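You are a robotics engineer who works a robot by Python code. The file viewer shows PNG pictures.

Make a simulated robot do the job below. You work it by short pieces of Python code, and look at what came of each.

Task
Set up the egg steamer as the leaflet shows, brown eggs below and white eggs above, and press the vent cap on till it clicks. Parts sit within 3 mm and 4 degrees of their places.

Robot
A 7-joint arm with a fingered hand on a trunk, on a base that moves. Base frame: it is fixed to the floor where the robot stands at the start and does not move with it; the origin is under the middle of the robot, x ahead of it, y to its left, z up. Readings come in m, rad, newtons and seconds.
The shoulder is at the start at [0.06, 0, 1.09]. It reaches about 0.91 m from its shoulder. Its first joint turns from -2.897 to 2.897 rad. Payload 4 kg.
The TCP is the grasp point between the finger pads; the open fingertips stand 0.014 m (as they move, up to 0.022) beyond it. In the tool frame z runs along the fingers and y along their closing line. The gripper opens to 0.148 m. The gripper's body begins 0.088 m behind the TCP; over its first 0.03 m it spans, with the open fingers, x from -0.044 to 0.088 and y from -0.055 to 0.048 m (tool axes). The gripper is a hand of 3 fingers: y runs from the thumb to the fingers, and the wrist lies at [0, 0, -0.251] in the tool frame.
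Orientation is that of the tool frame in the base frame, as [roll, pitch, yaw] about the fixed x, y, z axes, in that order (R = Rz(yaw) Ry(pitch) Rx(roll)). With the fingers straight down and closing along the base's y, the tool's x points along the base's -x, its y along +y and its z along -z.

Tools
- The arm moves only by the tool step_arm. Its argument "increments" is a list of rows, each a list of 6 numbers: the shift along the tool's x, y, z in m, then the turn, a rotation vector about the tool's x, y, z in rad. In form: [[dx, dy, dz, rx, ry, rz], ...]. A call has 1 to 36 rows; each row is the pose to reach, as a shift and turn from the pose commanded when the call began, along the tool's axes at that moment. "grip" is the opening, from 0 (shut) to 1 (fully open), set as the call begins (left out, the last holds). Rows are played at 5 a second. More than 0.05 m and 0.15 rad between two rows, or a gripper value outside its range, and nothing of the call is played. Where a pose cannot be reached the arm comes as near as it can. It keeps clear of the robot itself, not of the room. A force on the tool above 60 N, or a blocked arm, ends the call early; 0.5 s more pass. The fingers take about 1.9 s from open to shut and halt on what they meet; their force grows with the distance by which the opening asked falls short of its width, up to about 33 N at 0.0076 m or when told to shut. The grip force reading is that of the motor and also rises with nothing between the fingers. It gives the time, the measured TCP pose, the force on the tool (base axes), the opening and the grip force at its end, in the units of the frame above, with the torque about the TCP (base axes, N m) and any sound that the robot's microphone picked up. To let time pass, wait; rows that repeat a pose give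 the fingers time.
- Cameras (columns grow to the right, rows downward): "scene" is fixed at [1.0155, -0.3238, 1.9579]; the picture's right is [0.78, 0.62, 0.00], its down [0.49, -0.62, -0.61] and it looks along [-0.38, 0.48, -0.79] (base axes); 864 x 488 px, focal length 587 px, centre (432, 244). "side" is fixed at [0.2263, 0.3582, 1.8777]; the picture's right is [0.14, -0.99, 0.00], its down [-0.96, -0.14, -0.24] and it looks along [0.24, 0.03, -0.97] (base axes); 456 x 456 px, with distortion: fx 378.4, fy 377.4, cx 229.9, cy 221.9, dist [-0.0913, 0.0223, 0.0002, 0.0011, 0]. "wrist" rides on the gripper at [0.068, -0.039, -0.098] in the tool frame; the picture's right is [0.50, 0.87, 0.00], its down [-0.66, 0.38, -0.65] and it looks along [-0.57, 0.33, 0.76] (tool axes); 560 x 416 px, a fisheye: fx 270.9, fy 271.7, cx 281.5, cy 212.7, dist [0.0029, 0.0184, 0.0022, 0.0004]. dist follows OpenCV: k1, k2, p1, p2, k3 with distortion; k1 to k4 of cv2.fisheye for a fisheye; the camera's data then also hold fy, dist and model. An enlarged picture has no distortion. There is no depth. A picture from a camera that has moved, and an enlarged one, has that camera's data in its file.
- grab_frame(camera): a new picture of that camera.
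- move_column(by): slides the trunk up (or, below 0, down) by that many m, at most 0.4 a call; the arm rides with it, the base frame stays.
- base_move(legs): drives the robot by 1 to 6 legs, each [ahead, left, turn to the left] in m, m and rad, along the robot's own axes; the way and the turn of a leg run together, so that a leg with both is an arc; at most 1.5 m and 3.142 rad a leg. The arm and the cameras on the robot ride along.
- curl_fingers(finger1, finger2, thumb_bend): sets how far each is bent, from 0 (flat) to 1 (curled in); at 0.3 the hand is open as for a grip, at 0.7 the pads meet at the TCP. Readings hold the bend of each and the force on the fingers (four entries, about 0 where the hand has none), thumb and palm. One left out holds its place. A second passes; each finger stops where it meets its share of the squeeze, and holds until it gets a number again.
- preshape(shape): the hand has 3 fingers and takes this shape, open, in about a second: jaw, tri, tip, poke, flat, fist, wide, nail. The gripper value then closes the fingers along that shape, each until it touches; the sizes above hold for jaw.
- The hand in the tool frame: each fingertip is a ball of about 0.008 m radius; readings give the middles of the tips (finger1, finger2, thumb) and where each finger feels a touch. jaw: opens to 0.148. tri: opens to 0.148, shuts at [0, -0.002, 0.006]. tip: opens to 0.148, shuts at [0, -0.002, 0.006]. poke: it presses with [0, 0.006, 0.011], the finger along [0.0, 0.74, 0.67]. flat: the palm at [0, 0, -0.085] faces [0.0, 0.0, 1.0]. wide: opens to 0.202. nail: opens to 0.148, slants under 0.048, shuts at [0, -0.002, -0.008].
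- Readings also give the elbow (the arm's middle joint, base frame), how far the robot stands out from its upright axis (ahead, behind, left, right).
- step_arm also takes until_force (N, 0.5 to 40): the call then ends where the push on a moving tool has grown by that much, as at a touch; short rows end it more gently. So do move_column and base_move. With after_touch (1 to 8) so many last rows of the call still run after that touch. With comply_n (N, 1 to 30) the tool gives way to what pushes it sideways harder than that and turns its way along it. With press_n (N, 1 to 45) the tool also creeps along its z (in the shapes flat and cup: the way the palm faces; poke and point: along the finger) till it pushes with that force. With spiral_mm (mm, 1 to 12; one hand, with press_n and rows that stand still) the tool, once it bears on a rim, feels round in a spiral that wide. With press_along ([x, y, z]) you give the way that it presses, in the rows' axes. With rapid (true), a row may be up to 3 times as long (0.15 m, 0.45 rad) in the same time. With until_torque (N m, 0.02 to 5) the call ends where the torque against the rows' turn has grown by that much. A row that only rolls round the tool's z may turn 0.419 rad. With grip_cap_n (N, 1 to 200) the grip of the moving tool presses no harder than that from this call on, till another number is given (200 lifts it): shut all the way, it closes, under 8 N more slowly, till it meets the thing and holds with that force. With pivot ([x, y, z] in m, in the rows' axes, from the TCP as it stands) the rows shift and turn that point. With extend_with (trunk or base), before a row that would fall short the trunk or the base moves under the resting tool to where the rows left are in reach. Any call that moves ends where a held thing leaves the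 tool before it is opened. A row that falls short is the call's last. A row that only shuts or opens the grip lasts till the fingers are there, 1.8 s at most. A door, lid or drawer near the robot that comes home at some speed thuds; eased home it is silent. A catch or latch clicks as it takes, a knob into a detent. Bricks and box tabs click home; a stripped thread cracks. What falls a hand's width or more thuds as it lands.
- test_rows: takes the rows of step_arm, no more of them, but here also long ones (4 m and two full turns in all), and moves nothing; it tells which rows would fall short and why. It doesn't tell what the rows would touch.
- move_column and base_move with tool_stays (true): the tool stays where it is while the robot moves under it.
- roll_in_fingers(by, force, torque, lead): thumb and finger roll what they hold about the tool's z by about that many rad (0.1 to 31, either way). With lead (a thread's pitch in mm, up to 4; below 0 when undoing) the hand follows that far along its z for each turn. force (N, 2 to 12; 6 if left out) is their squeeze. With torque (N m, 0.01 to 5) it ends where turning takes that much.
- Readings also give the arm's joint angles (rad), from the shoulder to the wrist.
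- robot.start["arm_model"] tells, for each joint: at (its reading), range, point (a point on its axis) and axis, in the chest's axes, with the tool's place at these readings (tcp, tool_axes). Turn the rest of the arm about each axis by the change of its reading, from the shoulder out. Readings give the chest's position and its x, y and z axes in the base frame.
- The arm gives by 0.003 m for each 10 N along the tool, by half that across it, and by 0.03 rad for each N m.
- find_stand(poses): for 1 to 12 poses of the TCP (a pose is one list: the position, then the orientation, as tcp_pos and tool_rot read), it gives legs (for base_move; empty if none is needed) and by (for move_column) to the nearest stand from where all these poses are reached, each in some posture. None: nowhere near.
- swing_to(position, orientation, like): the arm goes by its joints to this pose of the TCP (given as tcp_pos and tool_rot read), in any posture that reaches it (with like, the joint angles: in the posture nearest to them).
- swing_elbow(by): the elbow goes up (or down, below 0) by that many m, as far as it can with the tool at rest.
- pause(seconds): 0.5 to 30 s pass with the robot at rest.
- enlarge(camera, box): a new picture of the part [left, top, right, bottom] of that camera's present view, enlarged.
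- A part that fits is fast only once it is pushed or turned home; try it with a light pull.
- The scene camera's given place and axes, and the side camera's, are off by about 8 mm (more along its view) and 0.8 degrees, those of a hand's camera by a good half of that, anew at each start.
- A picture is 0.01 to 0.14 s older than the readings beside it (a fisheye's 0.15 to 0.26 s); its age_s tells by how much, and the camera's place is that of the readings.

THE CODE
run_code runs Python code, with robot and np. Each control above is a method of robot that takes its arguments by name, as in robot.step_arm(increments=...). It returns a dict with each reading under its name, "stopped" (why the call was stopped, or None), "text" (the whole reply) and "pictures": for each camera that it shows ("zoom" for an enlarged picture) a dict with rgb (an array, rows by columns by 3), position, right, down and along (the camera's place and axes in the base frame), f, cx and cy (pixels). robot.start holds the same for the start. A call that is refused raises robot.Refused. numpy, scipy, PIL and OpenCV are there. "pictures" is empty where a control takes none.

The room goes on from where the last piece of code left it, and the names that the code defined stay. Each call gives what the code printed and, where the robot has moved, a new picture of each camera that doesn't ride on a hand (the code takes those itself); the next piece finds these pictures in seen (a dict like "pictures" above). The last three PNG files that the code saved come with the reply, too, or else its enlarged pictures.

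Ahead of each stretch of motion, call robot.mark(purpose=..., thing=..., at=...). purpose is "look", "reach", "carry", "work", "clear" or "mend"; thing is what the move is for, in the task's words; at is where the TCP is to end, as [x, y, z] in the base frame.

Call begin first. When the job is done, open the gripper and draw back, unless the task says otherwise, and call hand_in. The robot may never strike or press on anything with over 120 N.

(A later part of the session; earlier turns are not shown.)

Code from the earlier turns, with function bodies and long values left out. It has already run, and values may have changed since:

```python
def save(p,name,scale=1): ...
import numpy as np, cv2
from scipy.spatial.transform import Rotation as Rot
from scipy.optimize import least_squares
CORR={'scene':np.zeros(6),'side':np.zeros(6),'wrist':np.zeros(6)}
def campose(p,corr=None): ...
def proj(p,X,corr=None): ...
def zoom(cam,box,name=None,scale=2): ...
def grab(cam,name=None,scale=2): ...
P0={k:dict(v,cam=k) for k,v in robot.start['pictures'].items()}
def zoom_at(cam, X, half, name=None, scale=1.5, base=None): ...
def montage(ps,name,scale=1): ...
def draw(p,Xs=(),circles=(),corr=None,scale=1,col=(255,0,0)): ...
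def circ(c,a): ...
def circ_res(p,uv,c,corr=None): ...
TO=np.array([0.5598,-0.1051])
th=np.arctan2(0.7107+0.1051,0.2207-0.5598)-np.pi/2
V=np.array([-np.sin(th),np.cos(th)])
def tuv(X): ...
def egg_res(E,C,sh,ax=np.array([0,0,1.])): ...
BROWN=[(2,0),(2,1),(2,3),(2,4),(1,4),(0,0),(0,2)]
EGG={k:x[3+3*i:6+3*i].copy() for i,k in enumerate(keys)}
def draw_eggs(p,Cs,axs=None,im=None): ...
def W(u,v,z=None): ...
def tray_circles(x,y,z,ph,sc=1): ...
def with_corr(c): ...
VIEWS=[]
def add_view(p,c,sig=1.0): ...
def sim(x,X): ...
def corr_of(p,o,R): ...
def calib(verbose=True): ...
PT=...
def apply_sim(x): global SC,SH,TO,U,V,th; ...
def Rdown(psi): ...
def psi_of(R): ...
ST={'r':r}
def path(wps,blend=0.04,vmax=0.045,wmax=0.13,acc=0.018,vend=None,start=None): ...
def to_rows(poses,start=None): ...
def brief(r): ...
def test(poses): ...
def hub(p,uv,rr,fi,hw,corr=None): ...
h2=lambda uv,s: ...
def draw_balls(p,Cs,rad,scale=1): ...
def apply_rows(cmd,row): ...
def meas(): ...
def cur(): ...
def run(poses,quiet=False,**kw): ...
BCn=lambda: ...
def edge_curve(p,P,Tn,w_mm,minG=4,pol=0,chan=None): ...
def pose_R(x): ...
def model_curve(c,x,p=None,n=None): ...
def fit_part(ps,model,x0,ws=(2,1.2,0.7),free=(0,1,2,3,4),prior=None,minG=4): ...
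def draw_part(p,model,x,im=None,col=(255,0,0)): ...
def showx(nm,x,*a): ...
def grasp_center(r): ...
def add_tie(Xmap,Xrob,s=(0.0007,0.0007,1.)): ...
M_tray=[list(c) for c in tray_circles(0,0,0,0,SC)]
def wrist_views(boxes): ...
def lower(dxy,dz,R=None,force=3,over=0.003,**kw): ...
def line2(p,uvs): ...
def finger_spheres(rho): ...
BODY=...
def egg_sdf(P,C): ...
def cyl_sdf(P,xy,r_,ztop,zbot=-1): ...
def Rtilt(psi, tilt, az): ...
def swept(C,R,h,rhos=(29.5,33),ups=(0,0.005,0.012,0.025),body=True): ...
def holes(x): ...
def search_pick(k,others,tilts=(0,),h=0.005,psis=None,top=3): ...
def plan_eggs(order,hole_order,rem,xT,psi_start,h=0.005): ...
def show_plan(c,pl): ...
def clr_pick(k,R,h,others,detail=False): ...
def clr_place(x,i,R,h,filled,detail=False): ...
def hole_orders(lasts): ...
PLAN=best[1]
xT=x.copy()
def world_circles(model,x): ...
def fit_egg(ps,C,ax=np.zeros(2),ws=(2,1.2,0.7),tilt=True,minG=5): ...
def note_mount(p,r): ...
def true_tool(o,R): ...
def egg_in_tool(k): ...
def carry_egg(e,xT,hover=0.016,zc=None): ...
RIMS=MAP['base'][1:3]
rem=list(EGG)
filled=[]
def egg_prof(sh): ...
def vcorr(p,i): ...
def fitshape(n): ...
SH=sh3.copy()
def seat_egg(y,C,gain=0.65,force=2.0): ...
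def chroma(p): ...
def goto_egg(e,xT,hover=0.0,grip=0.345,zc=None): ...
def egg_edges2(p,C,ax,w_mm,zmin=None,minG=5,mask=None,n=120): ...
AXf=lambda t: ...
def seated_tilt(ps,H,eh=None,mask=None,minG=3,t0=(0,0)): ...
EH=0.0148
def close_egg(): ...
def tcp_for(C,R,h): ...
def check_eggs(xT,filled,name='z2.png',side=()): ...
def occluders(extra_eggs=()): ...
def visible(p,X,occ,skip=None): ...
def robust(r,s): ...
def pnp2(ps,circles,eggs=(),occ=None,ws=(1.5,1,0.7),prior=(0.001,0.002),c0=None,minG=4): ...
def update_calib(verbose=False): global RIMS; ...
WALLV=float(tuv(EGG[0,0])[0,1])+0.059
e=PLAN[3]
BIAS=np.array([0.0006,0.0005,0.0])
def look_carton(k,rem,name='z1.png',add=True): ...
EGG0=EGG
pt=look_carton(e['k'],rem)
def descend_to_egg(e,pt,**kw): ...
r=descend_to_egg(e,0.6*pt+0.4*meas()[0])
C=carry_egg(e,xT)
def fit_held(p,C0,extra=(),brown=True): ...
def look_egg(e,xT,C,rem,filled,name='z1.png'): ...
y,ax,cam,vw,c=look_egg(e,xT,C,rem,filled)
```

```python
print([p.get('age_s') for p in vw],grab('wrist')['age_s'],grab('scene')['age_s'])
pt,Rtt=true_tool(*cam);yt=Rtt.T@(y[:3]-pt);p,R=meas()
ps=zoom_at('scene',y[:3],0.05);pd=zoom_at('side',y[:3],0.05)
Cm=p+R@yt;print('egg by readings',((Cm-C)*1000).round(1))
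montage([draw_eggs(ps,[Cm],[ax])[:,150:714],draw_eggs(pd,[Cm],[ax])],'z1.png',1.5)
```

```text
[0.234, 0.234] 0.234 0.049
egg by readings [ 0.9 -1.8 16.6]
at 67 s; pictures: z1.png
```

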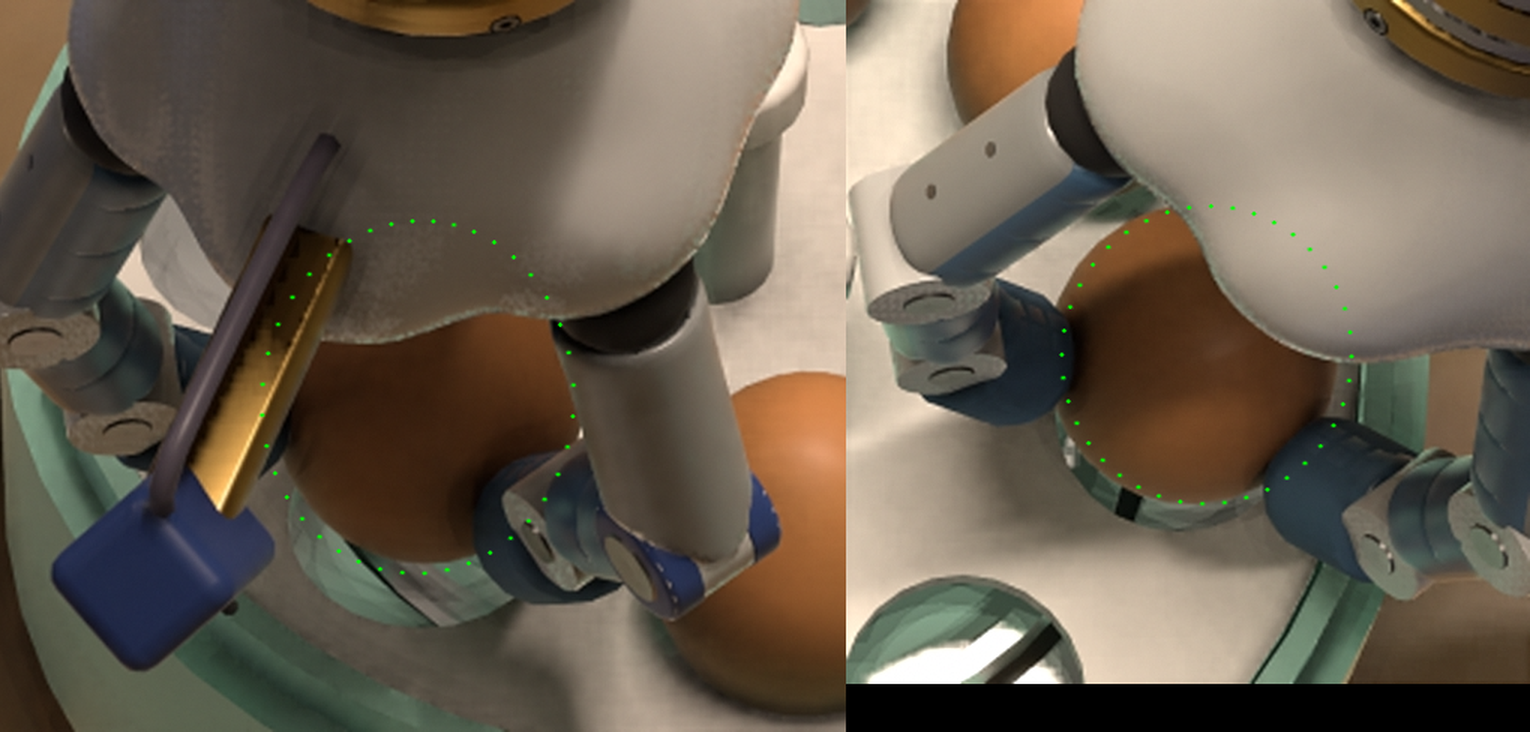

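```python
VIEWS.pop()
def seat_egg(y,C,cam,gain=0.3,force=2.0):
    p0,R0=cur();dR=Rot.from_rotvec([-gain*y[3],-gain*y[4],0]).as_matrix()
    pt,Rtt=true_tool(*cam);off=y[:3]-pt;ez=meas()[0][2]+off[2]
    d=C-np.r_[y[:2],ez]+off-dR@off
    r=lower(d[:2],d[2],dR@R0,force=force,over=0.004,quiet=True)
    dz=meas()[0][2]+off[2]-C[2];print('seated dz mm',round(dz*1000,1),'F',r['wrist_force'],'ff',r['finger forces'],(r['stopped'] or '')[:40],[l for l in r['text'].split('\n') if 'sound' in l or 'heard' in l])
    assert r['stopped'] and abs(dz)<0.0035
    return r
seat_egg(y,C,cam)
filled.append(e['hole']);e=PLAN[4]
Rp=e['pick'][2];gp=tcp_for(EGG[e['k']],Rp,e['pick'][3])
t=test([(gp+[0,0,0.1],Rp),(gp,Rp)])
assert 'every row is in reach' in t['text']
r=goto_egg(e,xT,hover=0.04);print(r['joint angles'])
pt=look_carton(e['k'],rem,add=False)
check_eggs(xT,filled);
```

```text
seated dz mm 1.2 F [-0.1, 0.5, 0.9] ff [6.5, 7.3, 0.0, 0.0, 6.5, 0.1] stopped in row 7: the force on the tool  []
every row is in reach
fingertips at the last pose, as now bent (base frame): [[0.384, 0.728, 0.834], [0.372, 0.772, 0.844], [0.415, 0.758, 0.838]]
t=73.6 tcp=[0.3905, 0.7526, 0.884] rot=[3.107, 0.207, -1.333] F=[0.6, -0.4, 0.0] open=0.0506 gf=0.1 ff=[0.1, 0.0, 0.0, 0.0, 0.0, 0.0] stop=None
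   joints allow a turn about the tool's z of: [5.934, -1.396]
   err mm [-2.9  0.3 -2.1] mrad [-0.  1. -0.]
[-0.572, 0.813, 0.328, 1.45, -0.127, 0.761, -2.117]
pnp [-1.1  2.4 -2.1 -0.9  2.1  1.4] 0.08 323 true-cmd [-1.5 -0.2  1.1] meas-cmd [-2.9  0.3 -2.1]
hole 0 tilt [-0.7 -0.7] [ 0.07  0.   -0.21  0.11] [75] 0.047
hole 1 tilt [-1.  -1.1] [0.1  0.03 0.01 0.12] [73] 0.034
hole 6 tilt [0.4 0.3] [ 0.03  0.01 -0.04  0.08] [76] 0.039
hole 5 tilt [-0.5  0.4] [ 0.12  0.02 -0.02  0.09] [76] 0.041
at 74 s; pictures: scene, side, z1.png, z2.png
```

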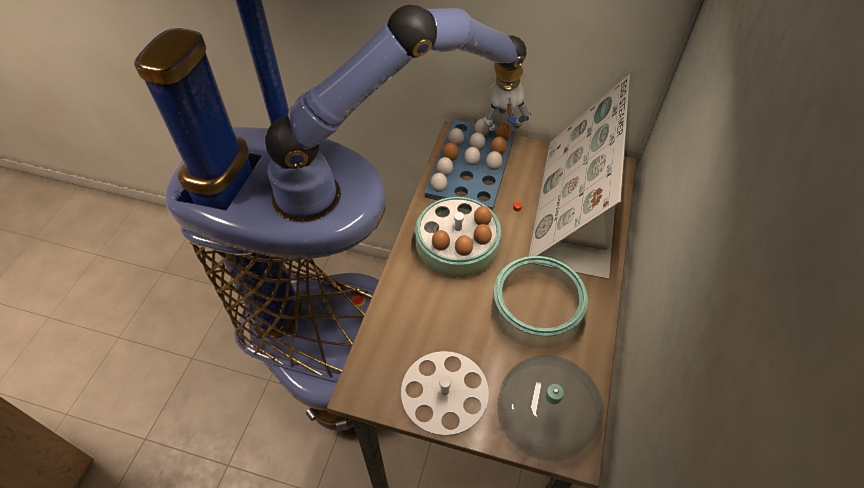

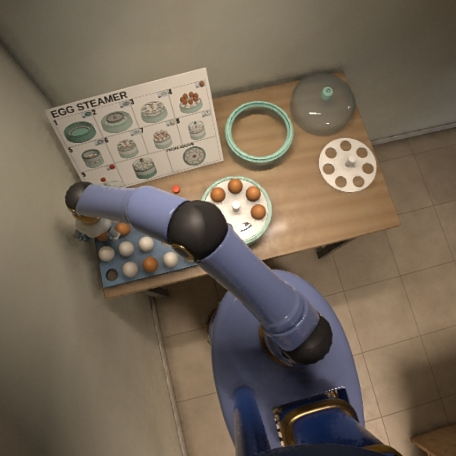

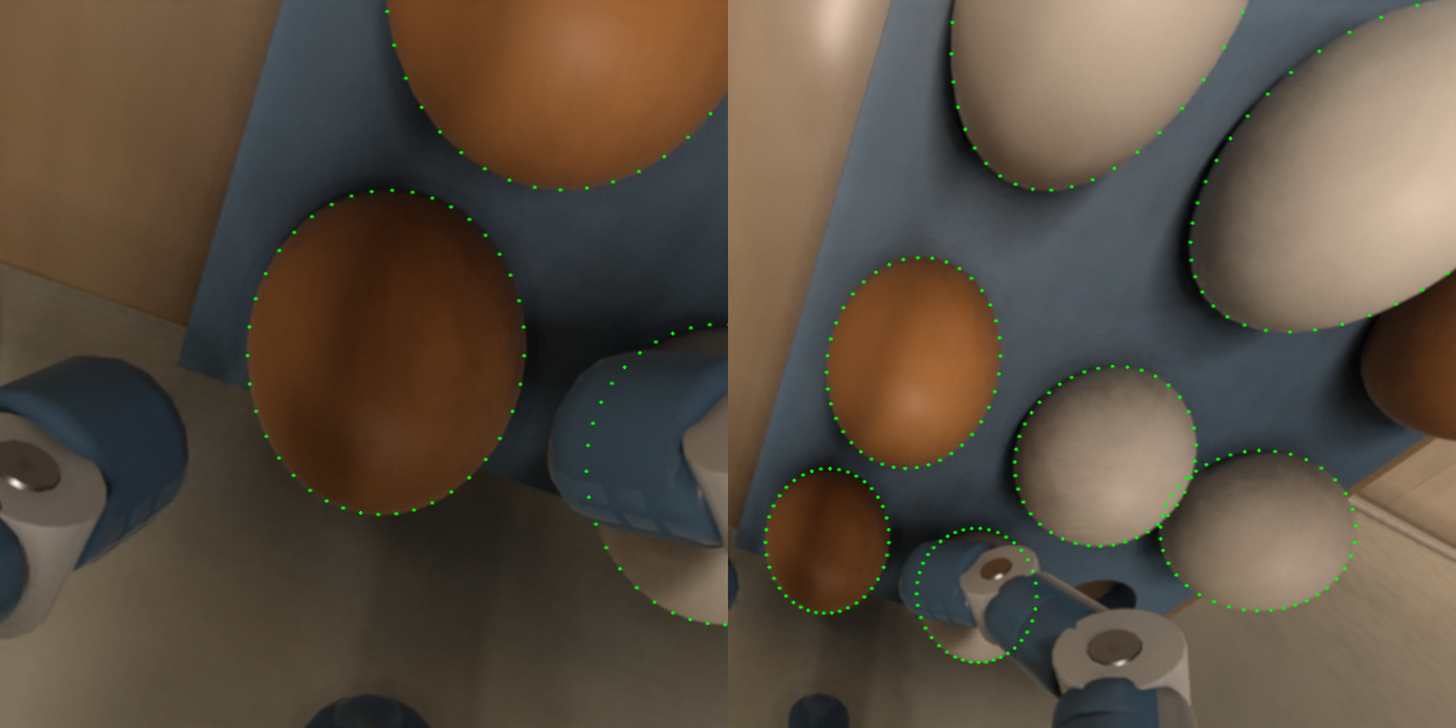

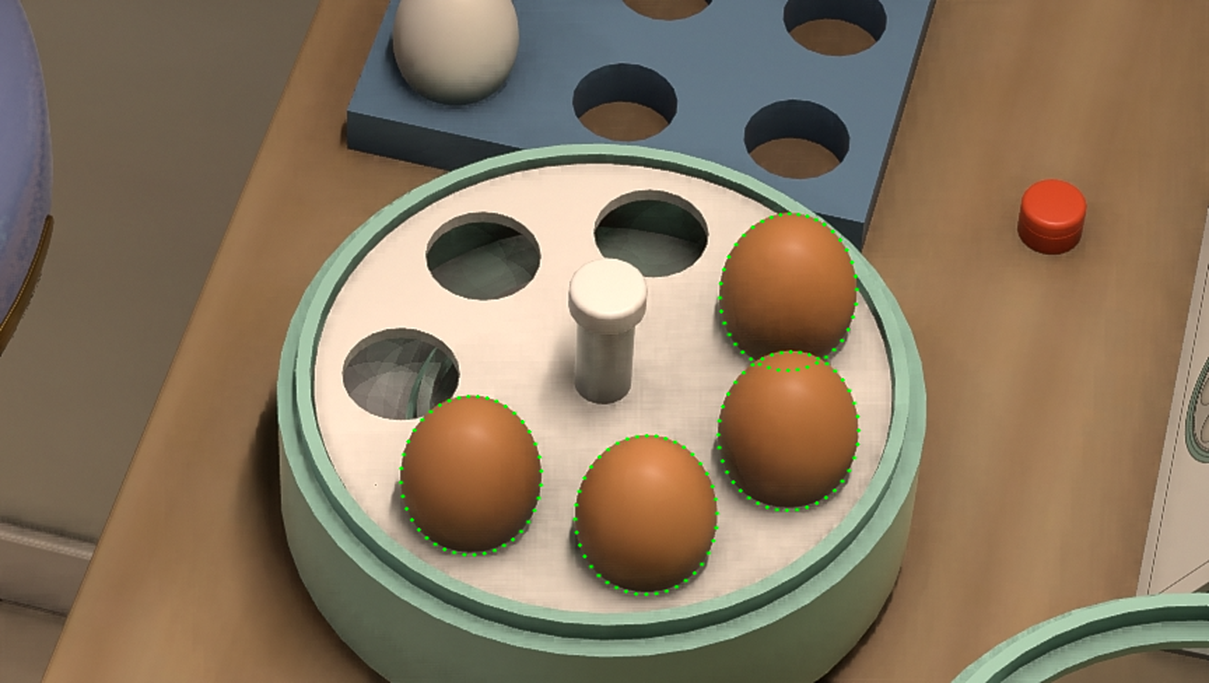

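```python
def path_wall(pl,rho=30):
    S=np.vstack([finger_spheres(rho),BODY]);m=1
    for p,R in pl:
        P=S[:,:3]@R.T+p;m=min(m,(WALLV-(P[:,:2]-TO)@V-S[:,3]).min())
    return m
def carry_egg(e,xT,hover=0.016,zc=None):
    k=e['k'];p0,R0=cur();Rq=e['place'][2];H=holes(xT)[e['hole']];C=H+[0,0,EH]
    gq=tcp_for(C,Rq,e['place'][3])+[0.0003,0.0008,0];zc=zc or xT[2]+0.046+0.0385+0.02
    robot.mark(purpose='carry',thing=('brown' if k in BROWN else 'white')+' egg',at=list(map(float,gq)))
    pl=path([(np.r_[p0[:2],zc],None),(np.r_[gq[:2],zc],Rq),(gq+[0,0,hover],None)],blend=[0.045 if zc<1 else 0.075,0.03],vmax=0.042,acc=0.016)
    assert path_wall(pl)>0.003,path_wall(pl)
    r=run(pl,quiet=True);print('carried',len(pl),'rows; err',((meas()[0]-cur()[0])*1000).round(1),r['opening'],r['finger forces'],r['stopped']);assert not r['stopped'];return C
def pick_after_look(e,pt):
    r=descend_to_egg(e,np.r_[0.75*pt[:2]+0.25*meas()[0][:2],0.7*meas()[0][2]+0.3*cur()[0][2]],quiet=True)
    print('down: F',r['wrist_force'],'ff',r['finger forces'],r['stopped'])
    assert not r['stopped'] and max(r['finger forces'])<1.0
    close_egg()
pick_after_look(e,pt)
C=carry_egg(e,xT);rem.remove(e['k'])
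y,ax,cam,vw,c=look_egg(e,xT,C,rem,filled)
print(clr_place(xT,e['hole'],e['place'][2],e['place'][3],filled,True))
```

```text
down: F [0.3, 0.2, -0.2] ff [0.0, 0.0, 0.1, 0.1, 0.0, 0.0] None
closed 0.037 [4.2, 5.3, 0.0, 0.0, 4.5, 0.1] [-2.9  1.1  6.4] None
carried 23 rows; err [ 1.1  0.5 -0.9] 0.0366 [5.7, 7.7, 0.0, 0.0, 8.4, 0.0] None
pnp [-1.4 -0.2 -0.1  1.5  1.8 -0.5] 0.09 287 true-cmd [ 1.2 -1.3 -0. ]
egg off [ 2.2 -1.7 15.4] tilt [-1.3  0.5] 0.029 89 in tool [-1.   0.  10.3] [-0.1  1.4  0.1]
{'eggs': np.float64(0.009040175775124856), 'knob': np.float64(0.0066643939589208796), 'lip': np.float64(0.004757647361787588)}
at 81 s; pictures: scene, side, z1.png
```

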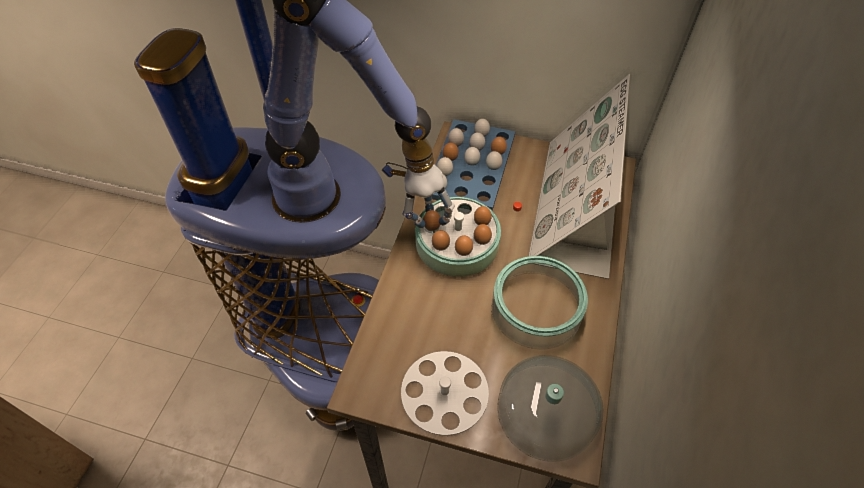

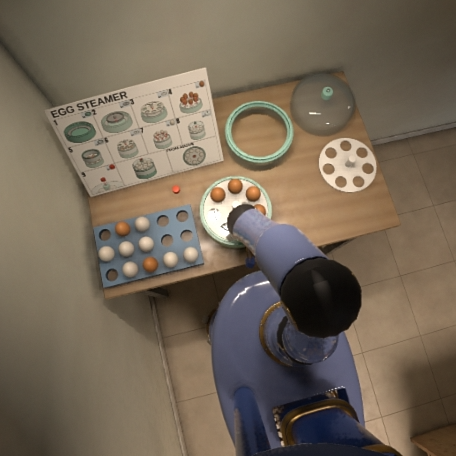

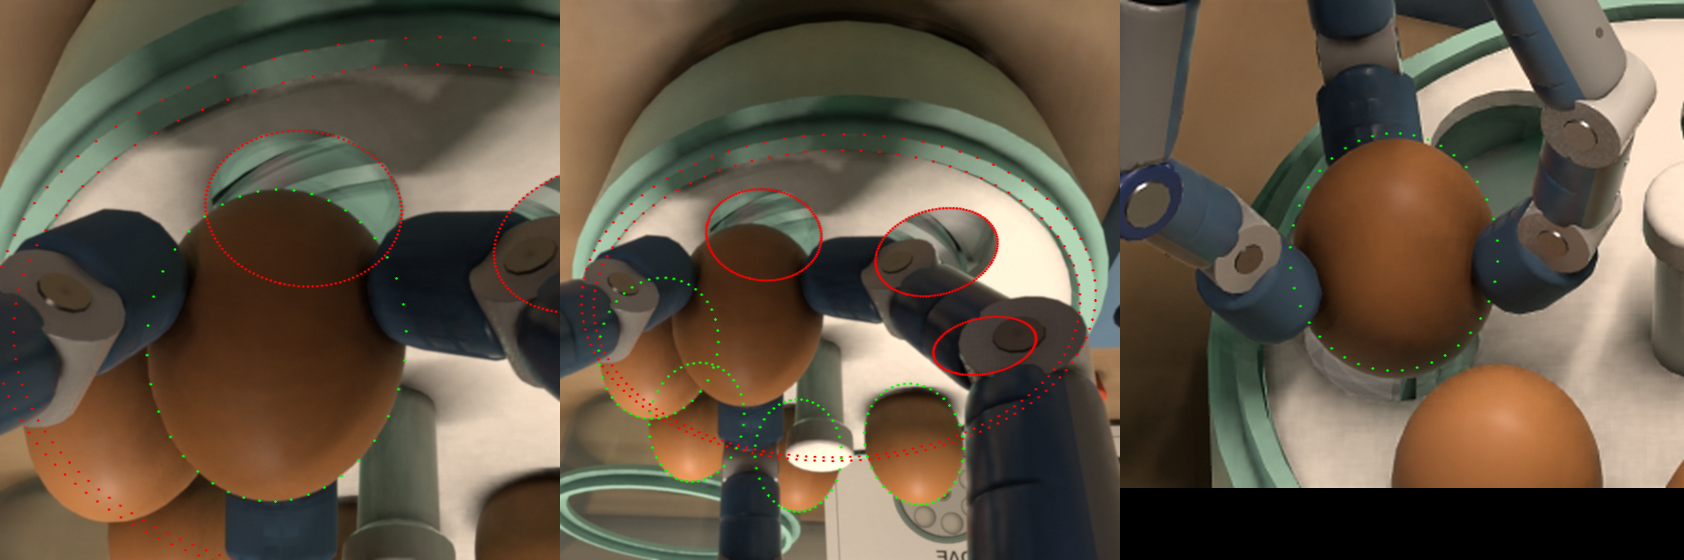

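```python
def goto_egg(e,xT,hover=0.0,grip=0.345,zc=None):
    k=e['k'];Rp=e['pick'][2];gp=tcp_for(EGG[k],Rp,e['pick'][3])+BIAS
    robot.mark(purpose='reach',thing=('brown' if k in BROWN else 'white')+' egg',at=list(map(float,gp)))
    p0,R0=cur();zc=zc or xT[2]+0.046+0.015+0.028
    pl=[(p0,R0)]+path([(np.r_[p0[:2],zc],None),(np.r_[gp[:2],zc if zc<0.97 else zc-0.02],Rp),(gp+[0,0,hover],None)],blend=[0.025,0.04 if zc<0.97 else 0.06],vmax=0.042,acc=0.016)
    assert path_wall(pl,33)>0.003,path_wall(pl,33)
    r=run(pl,grip=grip,quiet=True);print('reached',len(pl),'rows; err',((meas()[0]-cur()[0])*1000).round(1),r['opening'],r['finger forces'],r['stopped']);assert not r['stopped'];return r
BIAS=np.array([0.001,0.0005,0.0005])
seat_egg(y,C,cam)
filled.append(e['hole']);e=PLAN[5]
r=goto_egg(e,xT,hover=0.04)
pt=look_carton(e['k'],rem,add=False)
check_eggs(xT,filled);
```

```text
seated dz mm 2.7 F [-0.6, 0.1, -0.1] ff [5.0, 7.2, 0.0, 0.0, 8.3, 0.1] stopped in row 6: the force on the tool  []
reached 15 rows; err [-0.4  0.2 -3.3] 0.0509 [0.0, 0.0, 0.0, 0.0, 0.1, 0.1] None
pnp [-1.2  0.9  0.2 -2.3  0.5  0.1] 0.1 343 true-cmd [ 0.4 -0.7 -1.7] meas-cmd [-0.4  0.2 -3.3]
hole 0 tilt [-0.5 -0.6] [0.39 0.01 0.01 0.13] [76] 0.037
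hole 1 tilt [-1.3 -1. ] [0.35 0.02 0.1  0.12] [71] 0.041
hole 6 tilt [ 0.2 -0. ] [0.43 0.02 0.1  0.09] [76] 0.036
hole 5 tilt [-0.9  0.1] [0.5  0.01 0.03 0.07] [75] 0.034
hole 4 tilt [-3.4 -0.4] [0.59 0.02 0.12 0.11] [75] 0.042
at 87 s; pictures: scene, side, z1.png, z2.png
```

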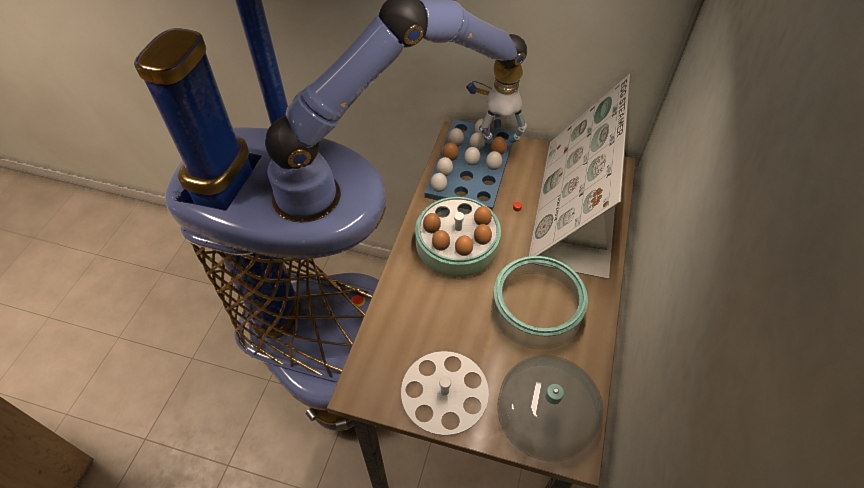

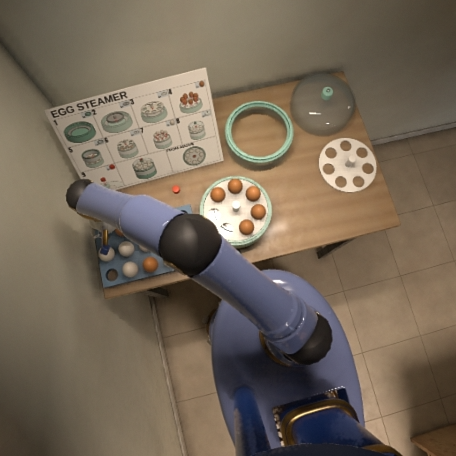

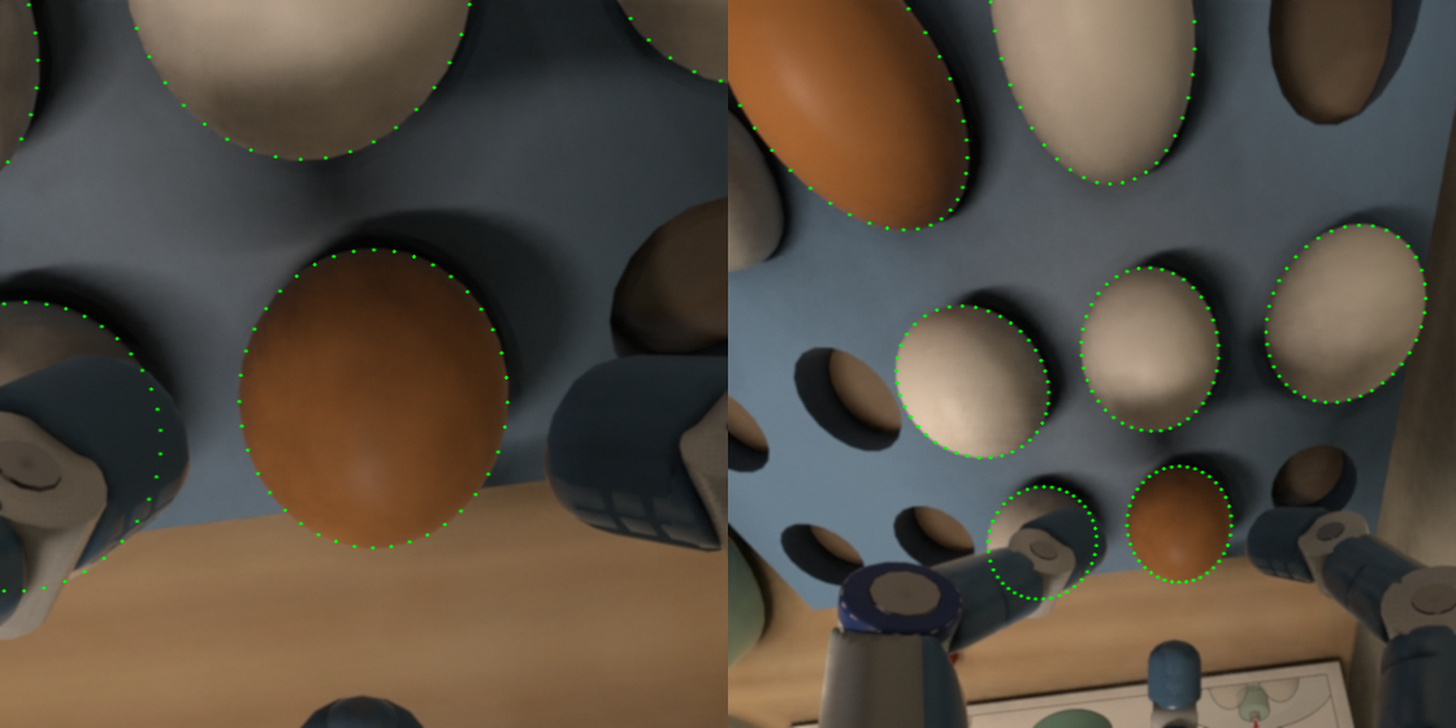

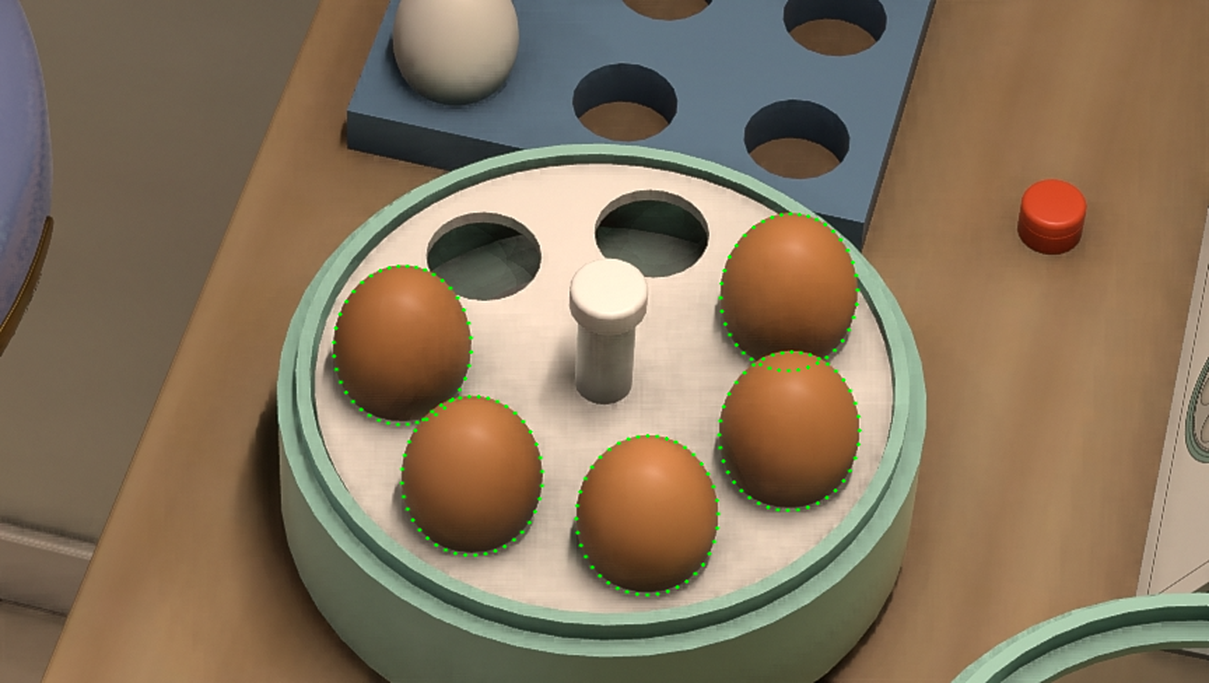

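```python
def refit_tray(xT,filled,cams=('scene','side'),verbose=True):
    ps=[zoom_at(cm,xT[:3]+[0,0,0.01],0.1) for cm in cams]
    model=[c for j,c in enumerate(M_tray[1:]) if j not in filled]
    x=xT.copy();Es=[holes(xT)[j]+[0,0,EH] for j in filled]
    for w_ in (1.2,0.7):
        E=[];G=[]
        for p in ps:
            for c_ in model:
                uv=edge_curve(p,*model_curve(c_,x),w_,6)
                if len(uv)>5: E.append((p,uv,c_))
            # knob head top edge
        def f(y):
            z=x.copy();z[[0,1,5]]=y;out=[circ_res(p,uv,np.r_[pose_R(z)@np.array(c_[:3])+z[:3],c_[3]])*1000 for p,uv,c_ in E]
            return np.r_[robust(np.concatenate(out),0.15),(y-xT[[0,1,5]])/[.001,.001,.004]*0.3]
        s=least_squares(f,x[[0,1,5]],x_scale=[.001,.001,.01]);x[[0,1,5]]=s.x
    if verbose: showx('tray',x,round(float(np.median(np.abs(s.fun))),3),len(s.fun),'moved',((x-xT)[[0,1,5]]*1000).round(2))
    return x
xT=refit_tray(xT,filled)
def tilt_report(xT,js,extra=(),name=None):
    ims=[]
    for j in js:
        H=holes(xT)[j];a=zoom_at('scene',H+[0,0,0.02],0.04);b=zoom_at('side',H+[0,0,0.02],0.04)
        o1=seated_tilt([a],H);o2=seated_tilt([b],H);o=seated_tilt([a,b,*extra],H)
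        print('hole',j,'scene',o1[0],'side',o2[0],'both',*o[:4])
        ims+=[draw_eggs(a,[o[4]],[o[5]])[:,220:650],draw_eggs(b,[o[4]],[o[5]])]
    if name: montage(ims[:4],name)
tilt_report(xT,[4,5,6,0,1],name='z1.png')
```

```text
tray xy-base mm [ 0.8  -0.14] z 0.8635 tilt deg [-0.12  0.1 ] yaw 10.5 0.106 107 moved [0.22 0.23 0.25]
hole 4 scene [-3.  -0.2] side [-2.3  1.4] both [-3.4  0.7] [-0.01 -0.07 -0.29  0.21  0.07] [74, 118] 0.059
hole 5 scene [-0.4  0.6] side [0.1 1.8] both [-0.5  0.8] [-0.03 -0.01 -0.28  0.12  0.09] [76, 105] 0.052
hole 6 scene [0.9 0.5] side [1.5 1.2] both [0.6 0.3] [-0.   -0.05 -0.19  0.12  0.1 ] [75, 94] 0.064
hole 0 scene [-0.2 -0.4] side [ 0.8 -0.4] both [-0.6 -0.6] [ 0.06 -0.17 -0.2   0.15  0.05] [74, 91] 0.055
hole 1 scene [-0.8 -0.9] side [-0.1 -0.4] both [-1.4 -0.8] [ 0.05 -0.24 -0.05  0.15  0.05] [73, 98] 0.051
at 87 s; pictures: z1.png
```

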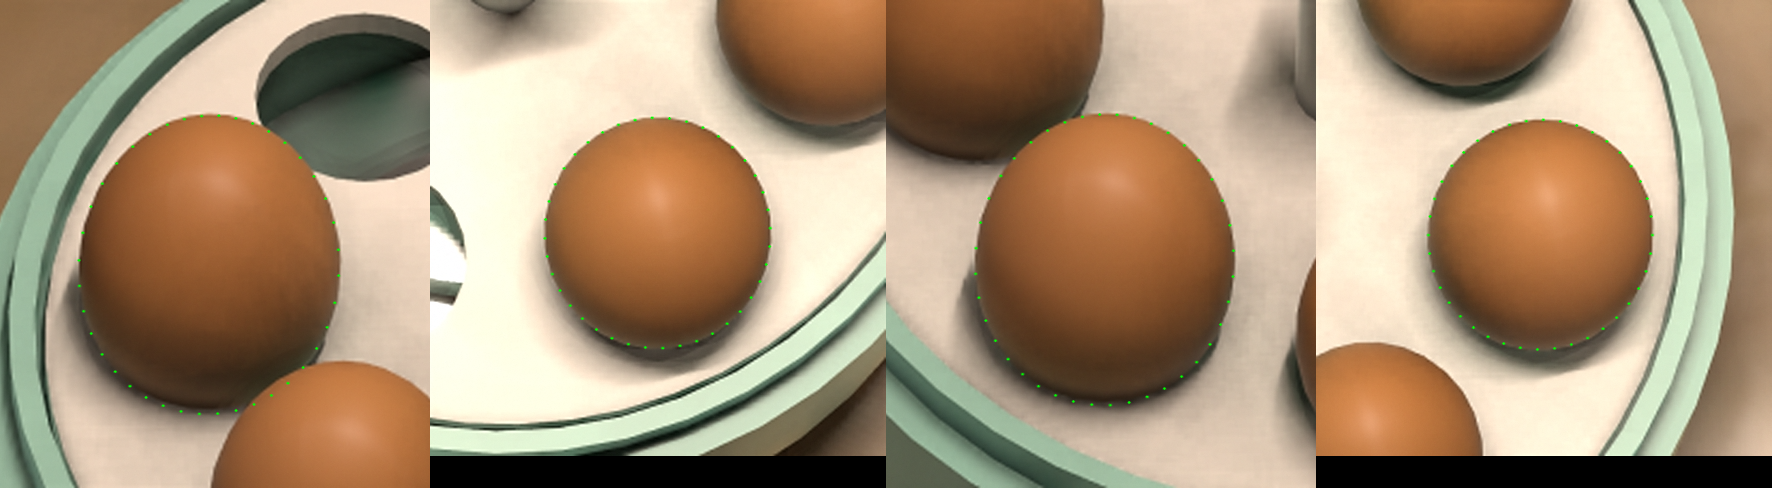

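```python
_path=path
def path(*a,**k):
    pl=_path(*a,**k)
    pa,Ra=pl[-2] if len(pl)>1 else cur();pb,Rb=pl[-1]
    if np.linalg.norm(pb-pa)>0.002:
        pl.insert(-1,(pa+0.9*(pb-pa),Rot.from_rotvec(0.9*Rot.from_matrix(Rb@Ra.T).as_rotvec()).as_matrix()@Ra))
    return pl
def trim_cmd(gz=0.6,gxy=0.0):
    p,R=cur();d=meas()[0]-p;ST['cmd']=(p+d*np.r_[gxy,gxy,gz],R)
trim_cmd()
pick_after_look(e,pt)
C=carry_egg(e,xT);rem.remove(e['k'])
y,ax,cam,vw,c=look_egg(e,xT,C,rem,filled)
def held_fixed(C0,ax):
    occ=occluders();out=[]
    ps=[zoom_at(cm,C0,0.04) for cm in ('scene','side')]
    mask=lambda p,P:visible(p,P+0.004*(campose(p)[0]-P)/np.linalg.norm(campose(p)[0]-P,axis=1)[:,None],(occ[0],occ[1]-0.001))
    Cc=C0.copy()
    for w_ in (2,1,0.6):
        E=[egg_edges2(p,Cc,ax,w_,None,4,mask) for p in ps]
        if sum(len(q[1]) for q in E)<10: return C0,[0,0]
        s=least_squares(lambda c_:np.r_[robust(egg_res(E,c_,SH,ax),0.15),(c_-C0)/0.0015*0.3],Cc,x_scale=0.001);Cc=s.x
    return Cc,[len(q[1]) for q in E]
Cf,nn=held_fixed(y[:3],ax);print('fixed cams',((Cf-C)*1000).round(1),nn)
H=holes(xT)[4]
with with_corr(c):
    uv=proj(grab('wrist'),H+[0,0,0.02])[0];pw=zoom('wrist',[max(0,uv[0]-50),max(0,uv[1]-50),uv[0]+50,uv[1]+50])
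    occ=occluders([y[:3]]);mask=lambda p,P:visible(p,P,occ)
    o=seated_tilt([pw],H,mask=mask);print('egg 4 by wrist',*o[:4]);save(draw_eggs(pw,[o[4]],[o[5]]),'z2.png')
```

```text
down: F [-0.5, 0.5, 0.3] ff [0.0, 0.0, 0.0, 0.0, 0.0, 0.0] None
closed 0.0367 [4.8, 5.3, 0.0, 0.0, 4.2, 0.0] [0.9 2.1 5.3] None
carried 16 rows; err [0.9 0.3 0.2] 0.0357 [6.6, 6.6, 0.0, 0.0, 5.2, 0.1] None
pnp [-0.6  2.3 -1.2 -2.2  1.6 -0.4] 0.1 337 true-cmd [1.2 0.4 2.4]
egg off [-0.2  1.1 17. ] tilt [-2.5  0.5] 0.052 73 in tool [ 0.9  2.2 11.8] [-2.2  1.3  0. ]
fixed cams [ 1.1 -0.3 15.5] [56, 0]
egg 4 by wrist [-3.3 -0.5] [ 0.01 -0.    0.04  0.03] [48] 0.026
at 94 s; pictures: scene, side, z1.png, z2.png
```

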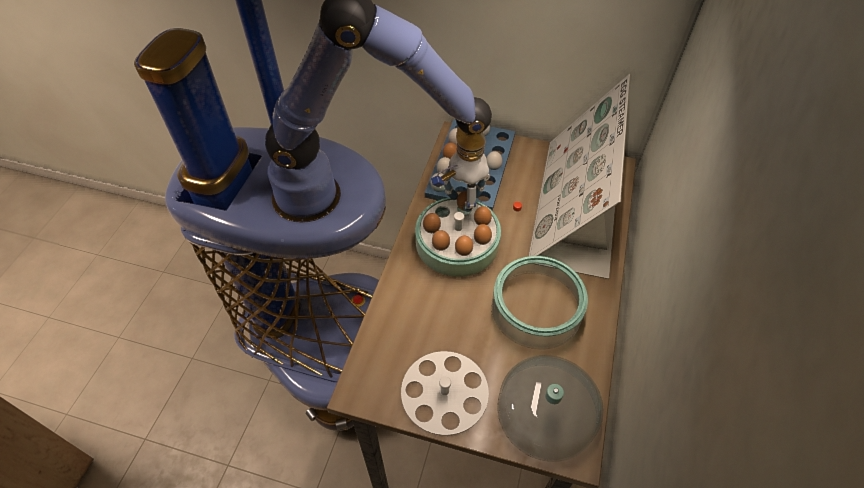

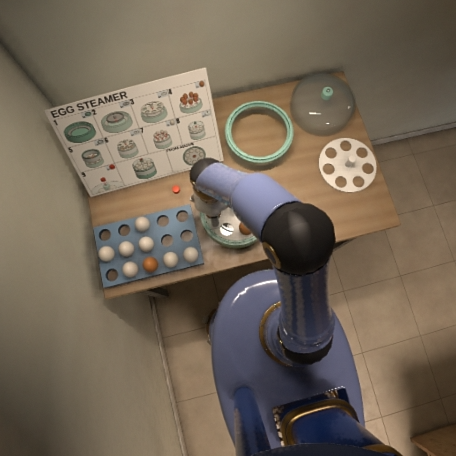

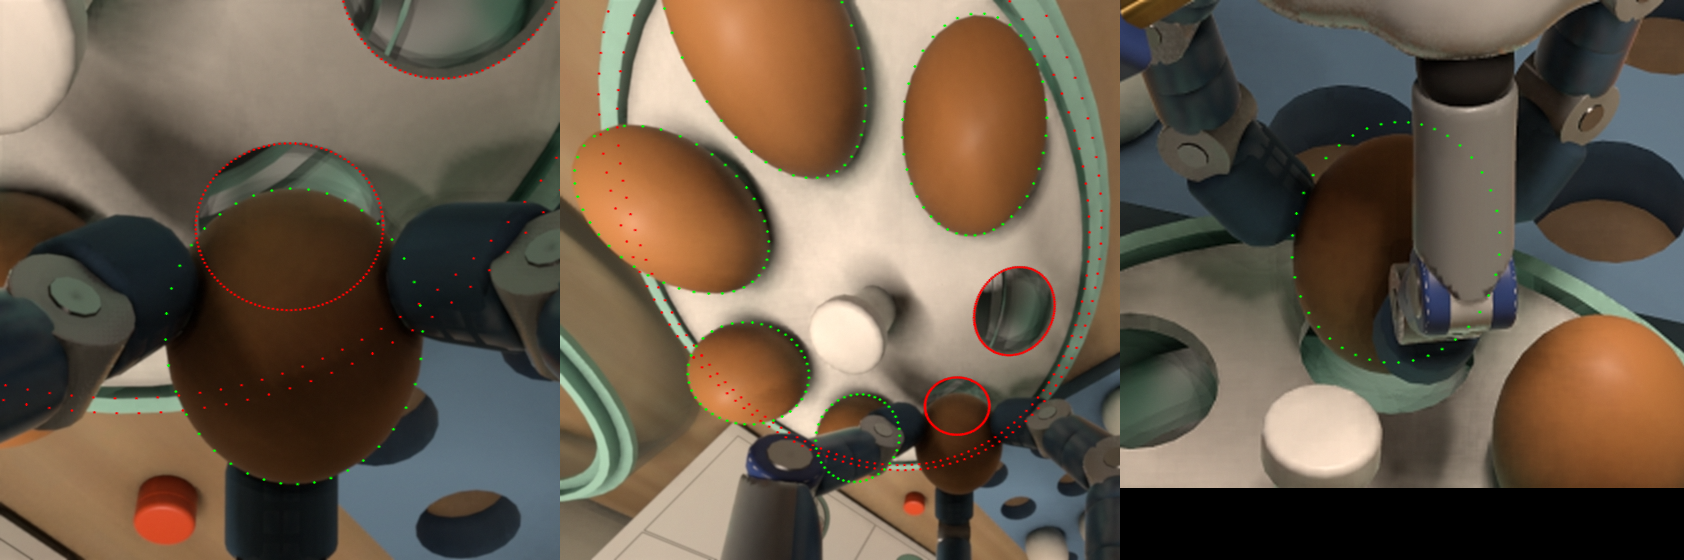

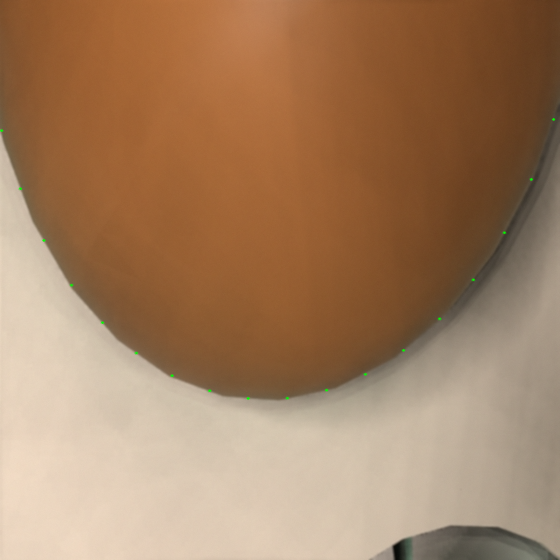

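```python
def fuse(y,cam,Cf,nn):
    # wrist xy, readings' z, and the scene ray
    pt,Rtt=true_tool(*cam);ez=meas()[0][2]+(y[:3]-pt)[2];a=np.r_[y[:2],ez]
    if nn[0]<25: return a
    o,Rs=campose(P0['scene']);d=(Cf-o)/np.linalg.norm(Cf-o);M=np.eye(3)-np.outer(d,d)
    Wp=np.diag(1/np.array([.0006,.0006,.001])**2);Ws=M/0.0003**2
    return np.linalg.solve(Wp+Ws,Wp@a+Ws@Cf)
def seat_egg(y,C,cam,Ce,gain=0.4,force=2.0):
    p0,R0=cur();dR=Rot.from_rotvec([-gain*y[3],-gain*y[4],0]).as_matrix()
    off=Ce-meas()[0];d=C-Ce+off-dR@off;print('egg off',((Ce-C)*1000).round(1))
    r=lower(d[:2],d[2],dR@R0,force=force,over=0.004,quiet=True)
    dz=meas()[0][2]+off[2]-C[2];print('seated dz mm',round(dz*1000,1),'F',r['wrist_force'],'ff',r['finger forces'],(r['stopped'] or '')[:40],[l for l in r['text'].split('\n') if 'sound' in l or 'heard' in l])
    assert r['stopped'] and abs(dz)<0.0035
    return dz
def check_held_seat(e,xT,filled,name='z1.png'):
    H=holes(xT)[e['hole']];C=H+[0,0,EH];w=grab('wrist')
    uv=proj(w,circ([*xT[:3],0.098],np.linspace(0,6.28,40)));lo=np.maximum(uv.min(0),[60,0]);hi=np.minimum(uv.max(0),[500,380])
    vw=wrist_views([[205,95,355,265],[lo[0],lo[1],hi[0],hi[1]]]);Es=[holes(xT)[j]+[0,0,EH] for j in filled]
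    circs=[c for j,c in enumerate(world_circles(M_tray[1:],xT)) if j not in filled and j!=e['hole']]
    occ=occluders([C]+Es);occ=(np.vstack([occ[0]]+[xT[:3]+[0,0,z] for z in (0.005,0.015,0.025,0.035,0.042)]),np.r_[occ[1],[0.0125]*5])
    best=None
    for d in [0,-0.002,0.002]:
        c,e1,n1=pnp2(vw,circs+RIMS,Es,occ,ws=(1.5,1,0.7),c0=CORR['wrist']+[0,d,0,0,0,0],prior=(0.002,0.003))
        if best is None or n1/(e1+0.05)>best[2]/(best[1]+0.05): best=(c,e1,n1)
    c=best[0];oc=occluders();ps=zoom_at('scene',C,0.04)
    mask=lambda p,P:visible(p,P+0.004*(campose(p)[0]-P)/np.linalg.norm(campose(p)[0]-P,axis=1)[:,None],(oc[0],oc[1]-0.001))
    with with_corr(c):
        o1=seated_tilt([vw[0]],H,mask=mask);o=seated_tilt([vw[0],ps],H,mask=mask)
        print('pnp',((c-CORR['wrist']*0-WH)*1000).round(1),round(best[1],2),best[2],'| held tilt wrist',*o1[:2],'| with scene',*o[:4])
        if name: montage([draw_eggs(vw[0],[o[4]],[o[5]]),draw_eggs(ps,[o[4]],[o[5]])[:,150:714]],name)
    return o
WH=CORR['wrist'].copy()
dz=seat_egg(y,C,cam,fuse(y,cam,Cf,nn))
o=check_held_seat(e,xT,filled)
```

```text
egg off [ 0.2  0.9 14. ]
seated dz mm -0.1 F [0.2, -0.1, 0.8] ff [7.0, 7.2, 0.0, 0.0, 5.7, 0.0] stopped in row 7: the force on the tool  []
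pnp [ 0.  -0.5  0.8 -0.6  0.7  0.1] 0.09 288 | held tilt wrist [-1.2  0.1] [-0.02 -0.01 -0.1   0.01] | with scene [-1.7  0.4] [-0.11 -0.26 -0.1   0.05 -0.04] [60, 32] 0.056
at 95 s; pictures: scene, side, z1.png
```

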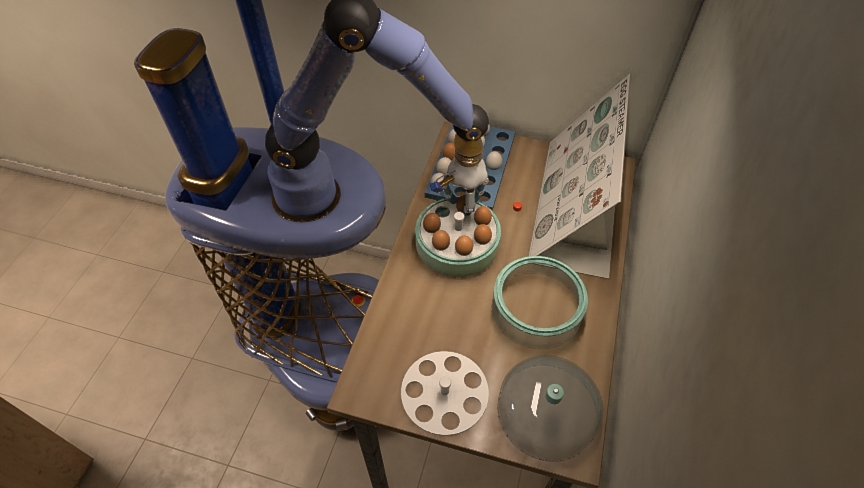

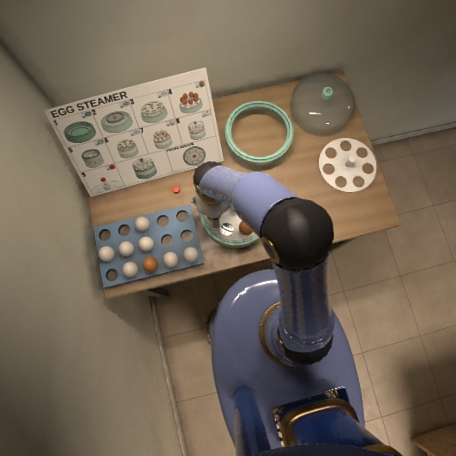

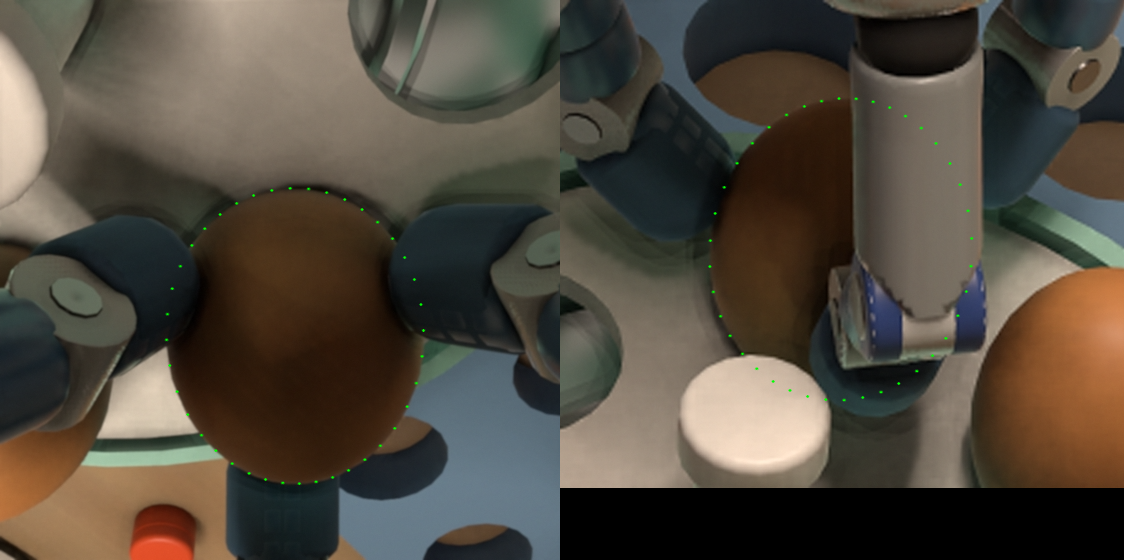

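```python
filled.append(e['hole'])
cand=sorted([(round(clr_place(xT,4,Rdown(th+np.radians(q)),0.005,[5])*1000,1),q) for q in range(-60,76,3)])[::-1][:8];print(cand)
q=[q for c_,q in cand if c_>=cand[0][0]-1.2];q=min(q,key=lambda a:abs(a-27));print(q)
dRm=Rot.from_rotvec(np.radians([-3.3,0.1,0])).as_matrix()
Rm4=dRm@Rdown(th+np.radians(q));C4=holes(xT)[4]+[0,0,EH-0.006]+0.006*dRm[:,2]
print(clr_place(xT,4,Rm4,0.005,[5],True))
g4=tcp_for(C4,Rm4,0.005)
robot.mark(purpose='mend',thing='brown egg',at=list(map(float,g4)))
p0,R0=cur();zc=xT[2]+0.046+0.015+0.02
pl=[(p0,R0)]+path([(np.r_[p0[:2],zc],None),(np.r_[g4[:2],zc],Rm4),(g4+[0,0,0.038],None)],blend=[0.015,0.012],vmax=0.035,acc=0.014)
r=run(pl,grip=0.345)
def look_tray(xT,filled,name='z1.png'):
    w=grab('wrist');uv=proj(w,circ([*xT[:3],0.098],np.linspace(0,6.28,40)));lo=np.maximum(uv.min(0),[60,0]);hi=np.minimum(uv.max(0),[500,380])
    vw=wrist_views([[205,70,355,240],[lo[0],lo[1],hi[0],hi[1]]]);Es=[holes(xT)[j]+[0,0,EH] for j in filled]
    circs=[c for j,c in enumerate(world_circles(M_tray[1:],xT)) if j not in filled];occ=occluders(Es);best=None
    for d in [0,-0.002,0.002]:
        c,e1,n1=pnp2(vw,circs+RIMS,Es,occ,ws=(1.5,1,0.7),c0=CORR['wrist']+[0,d,0,0,0,0],prior=(0.002,0.003))
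        if best is None or n1/(e1+0.05)>best[2]/(best[1]+0.05): best=(c,e1,n1)
    c=best[0]
    with with_corr(c):
        cam=campose(vw[0]);montage([draw_eggs(p,Es,im=draw(p,circles=circs+RIMS)) for p in vw],name,1.3)
    pt,_=true_tool(*cam);print('pnp',((c-WH)*1000).round(1),round(best[1],2),best[2],'true-cmd',((pt-cur()[0])*1000).round(1));return pt,c,vw
pt,c,vw=look_tray(xT,filled)
with with_corr(c): print(seated_tilt([vw[0]],holes(xT)[4])[:4])
```

```text
[(np.float64(4.7), -39), (np.float64(4.4), -42), (np.float64(3.4), 75), (np.float64(2.6), -45), (np.float64(2.3), -36), (np.float64(2.1), 6), (np.float64(1.6), 72), (np.float64(1.1), 3)]
-39
{'eggs': np.float64(0.006665073570297676), 'knob': np.float64(0.002888625159847143), 'lip': np.float64(0.008760982883473553)}
t=99.5 tcp=[0.4638, 0.3522, 0.9271] rot=[-3.08, 0.009, 2.864] F=[0.6, 0.2, 0.1] open=0.0513 gf=0.1 ff=[0.0, 0.0, 0.1, 0.1, 0.0, 0.1] stop=None
   joints allow a turn about the tool's z of: [3.84, -2.443]
   err mm [1.2 0.9 0.1] mrad [-4.  7.  4.]
pnp [-2.6 -0.9 -0.1 -1.4  2.5  0.5] 0.11 413 true-cmd [ 2.5 -0.6  0.4]
(array([-1.4,  0.8]), array([-0.02, -0.01, -0.16, -0.02]), [91], 0.041)
at 100 s; pictures: scene, side, z1.png
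```

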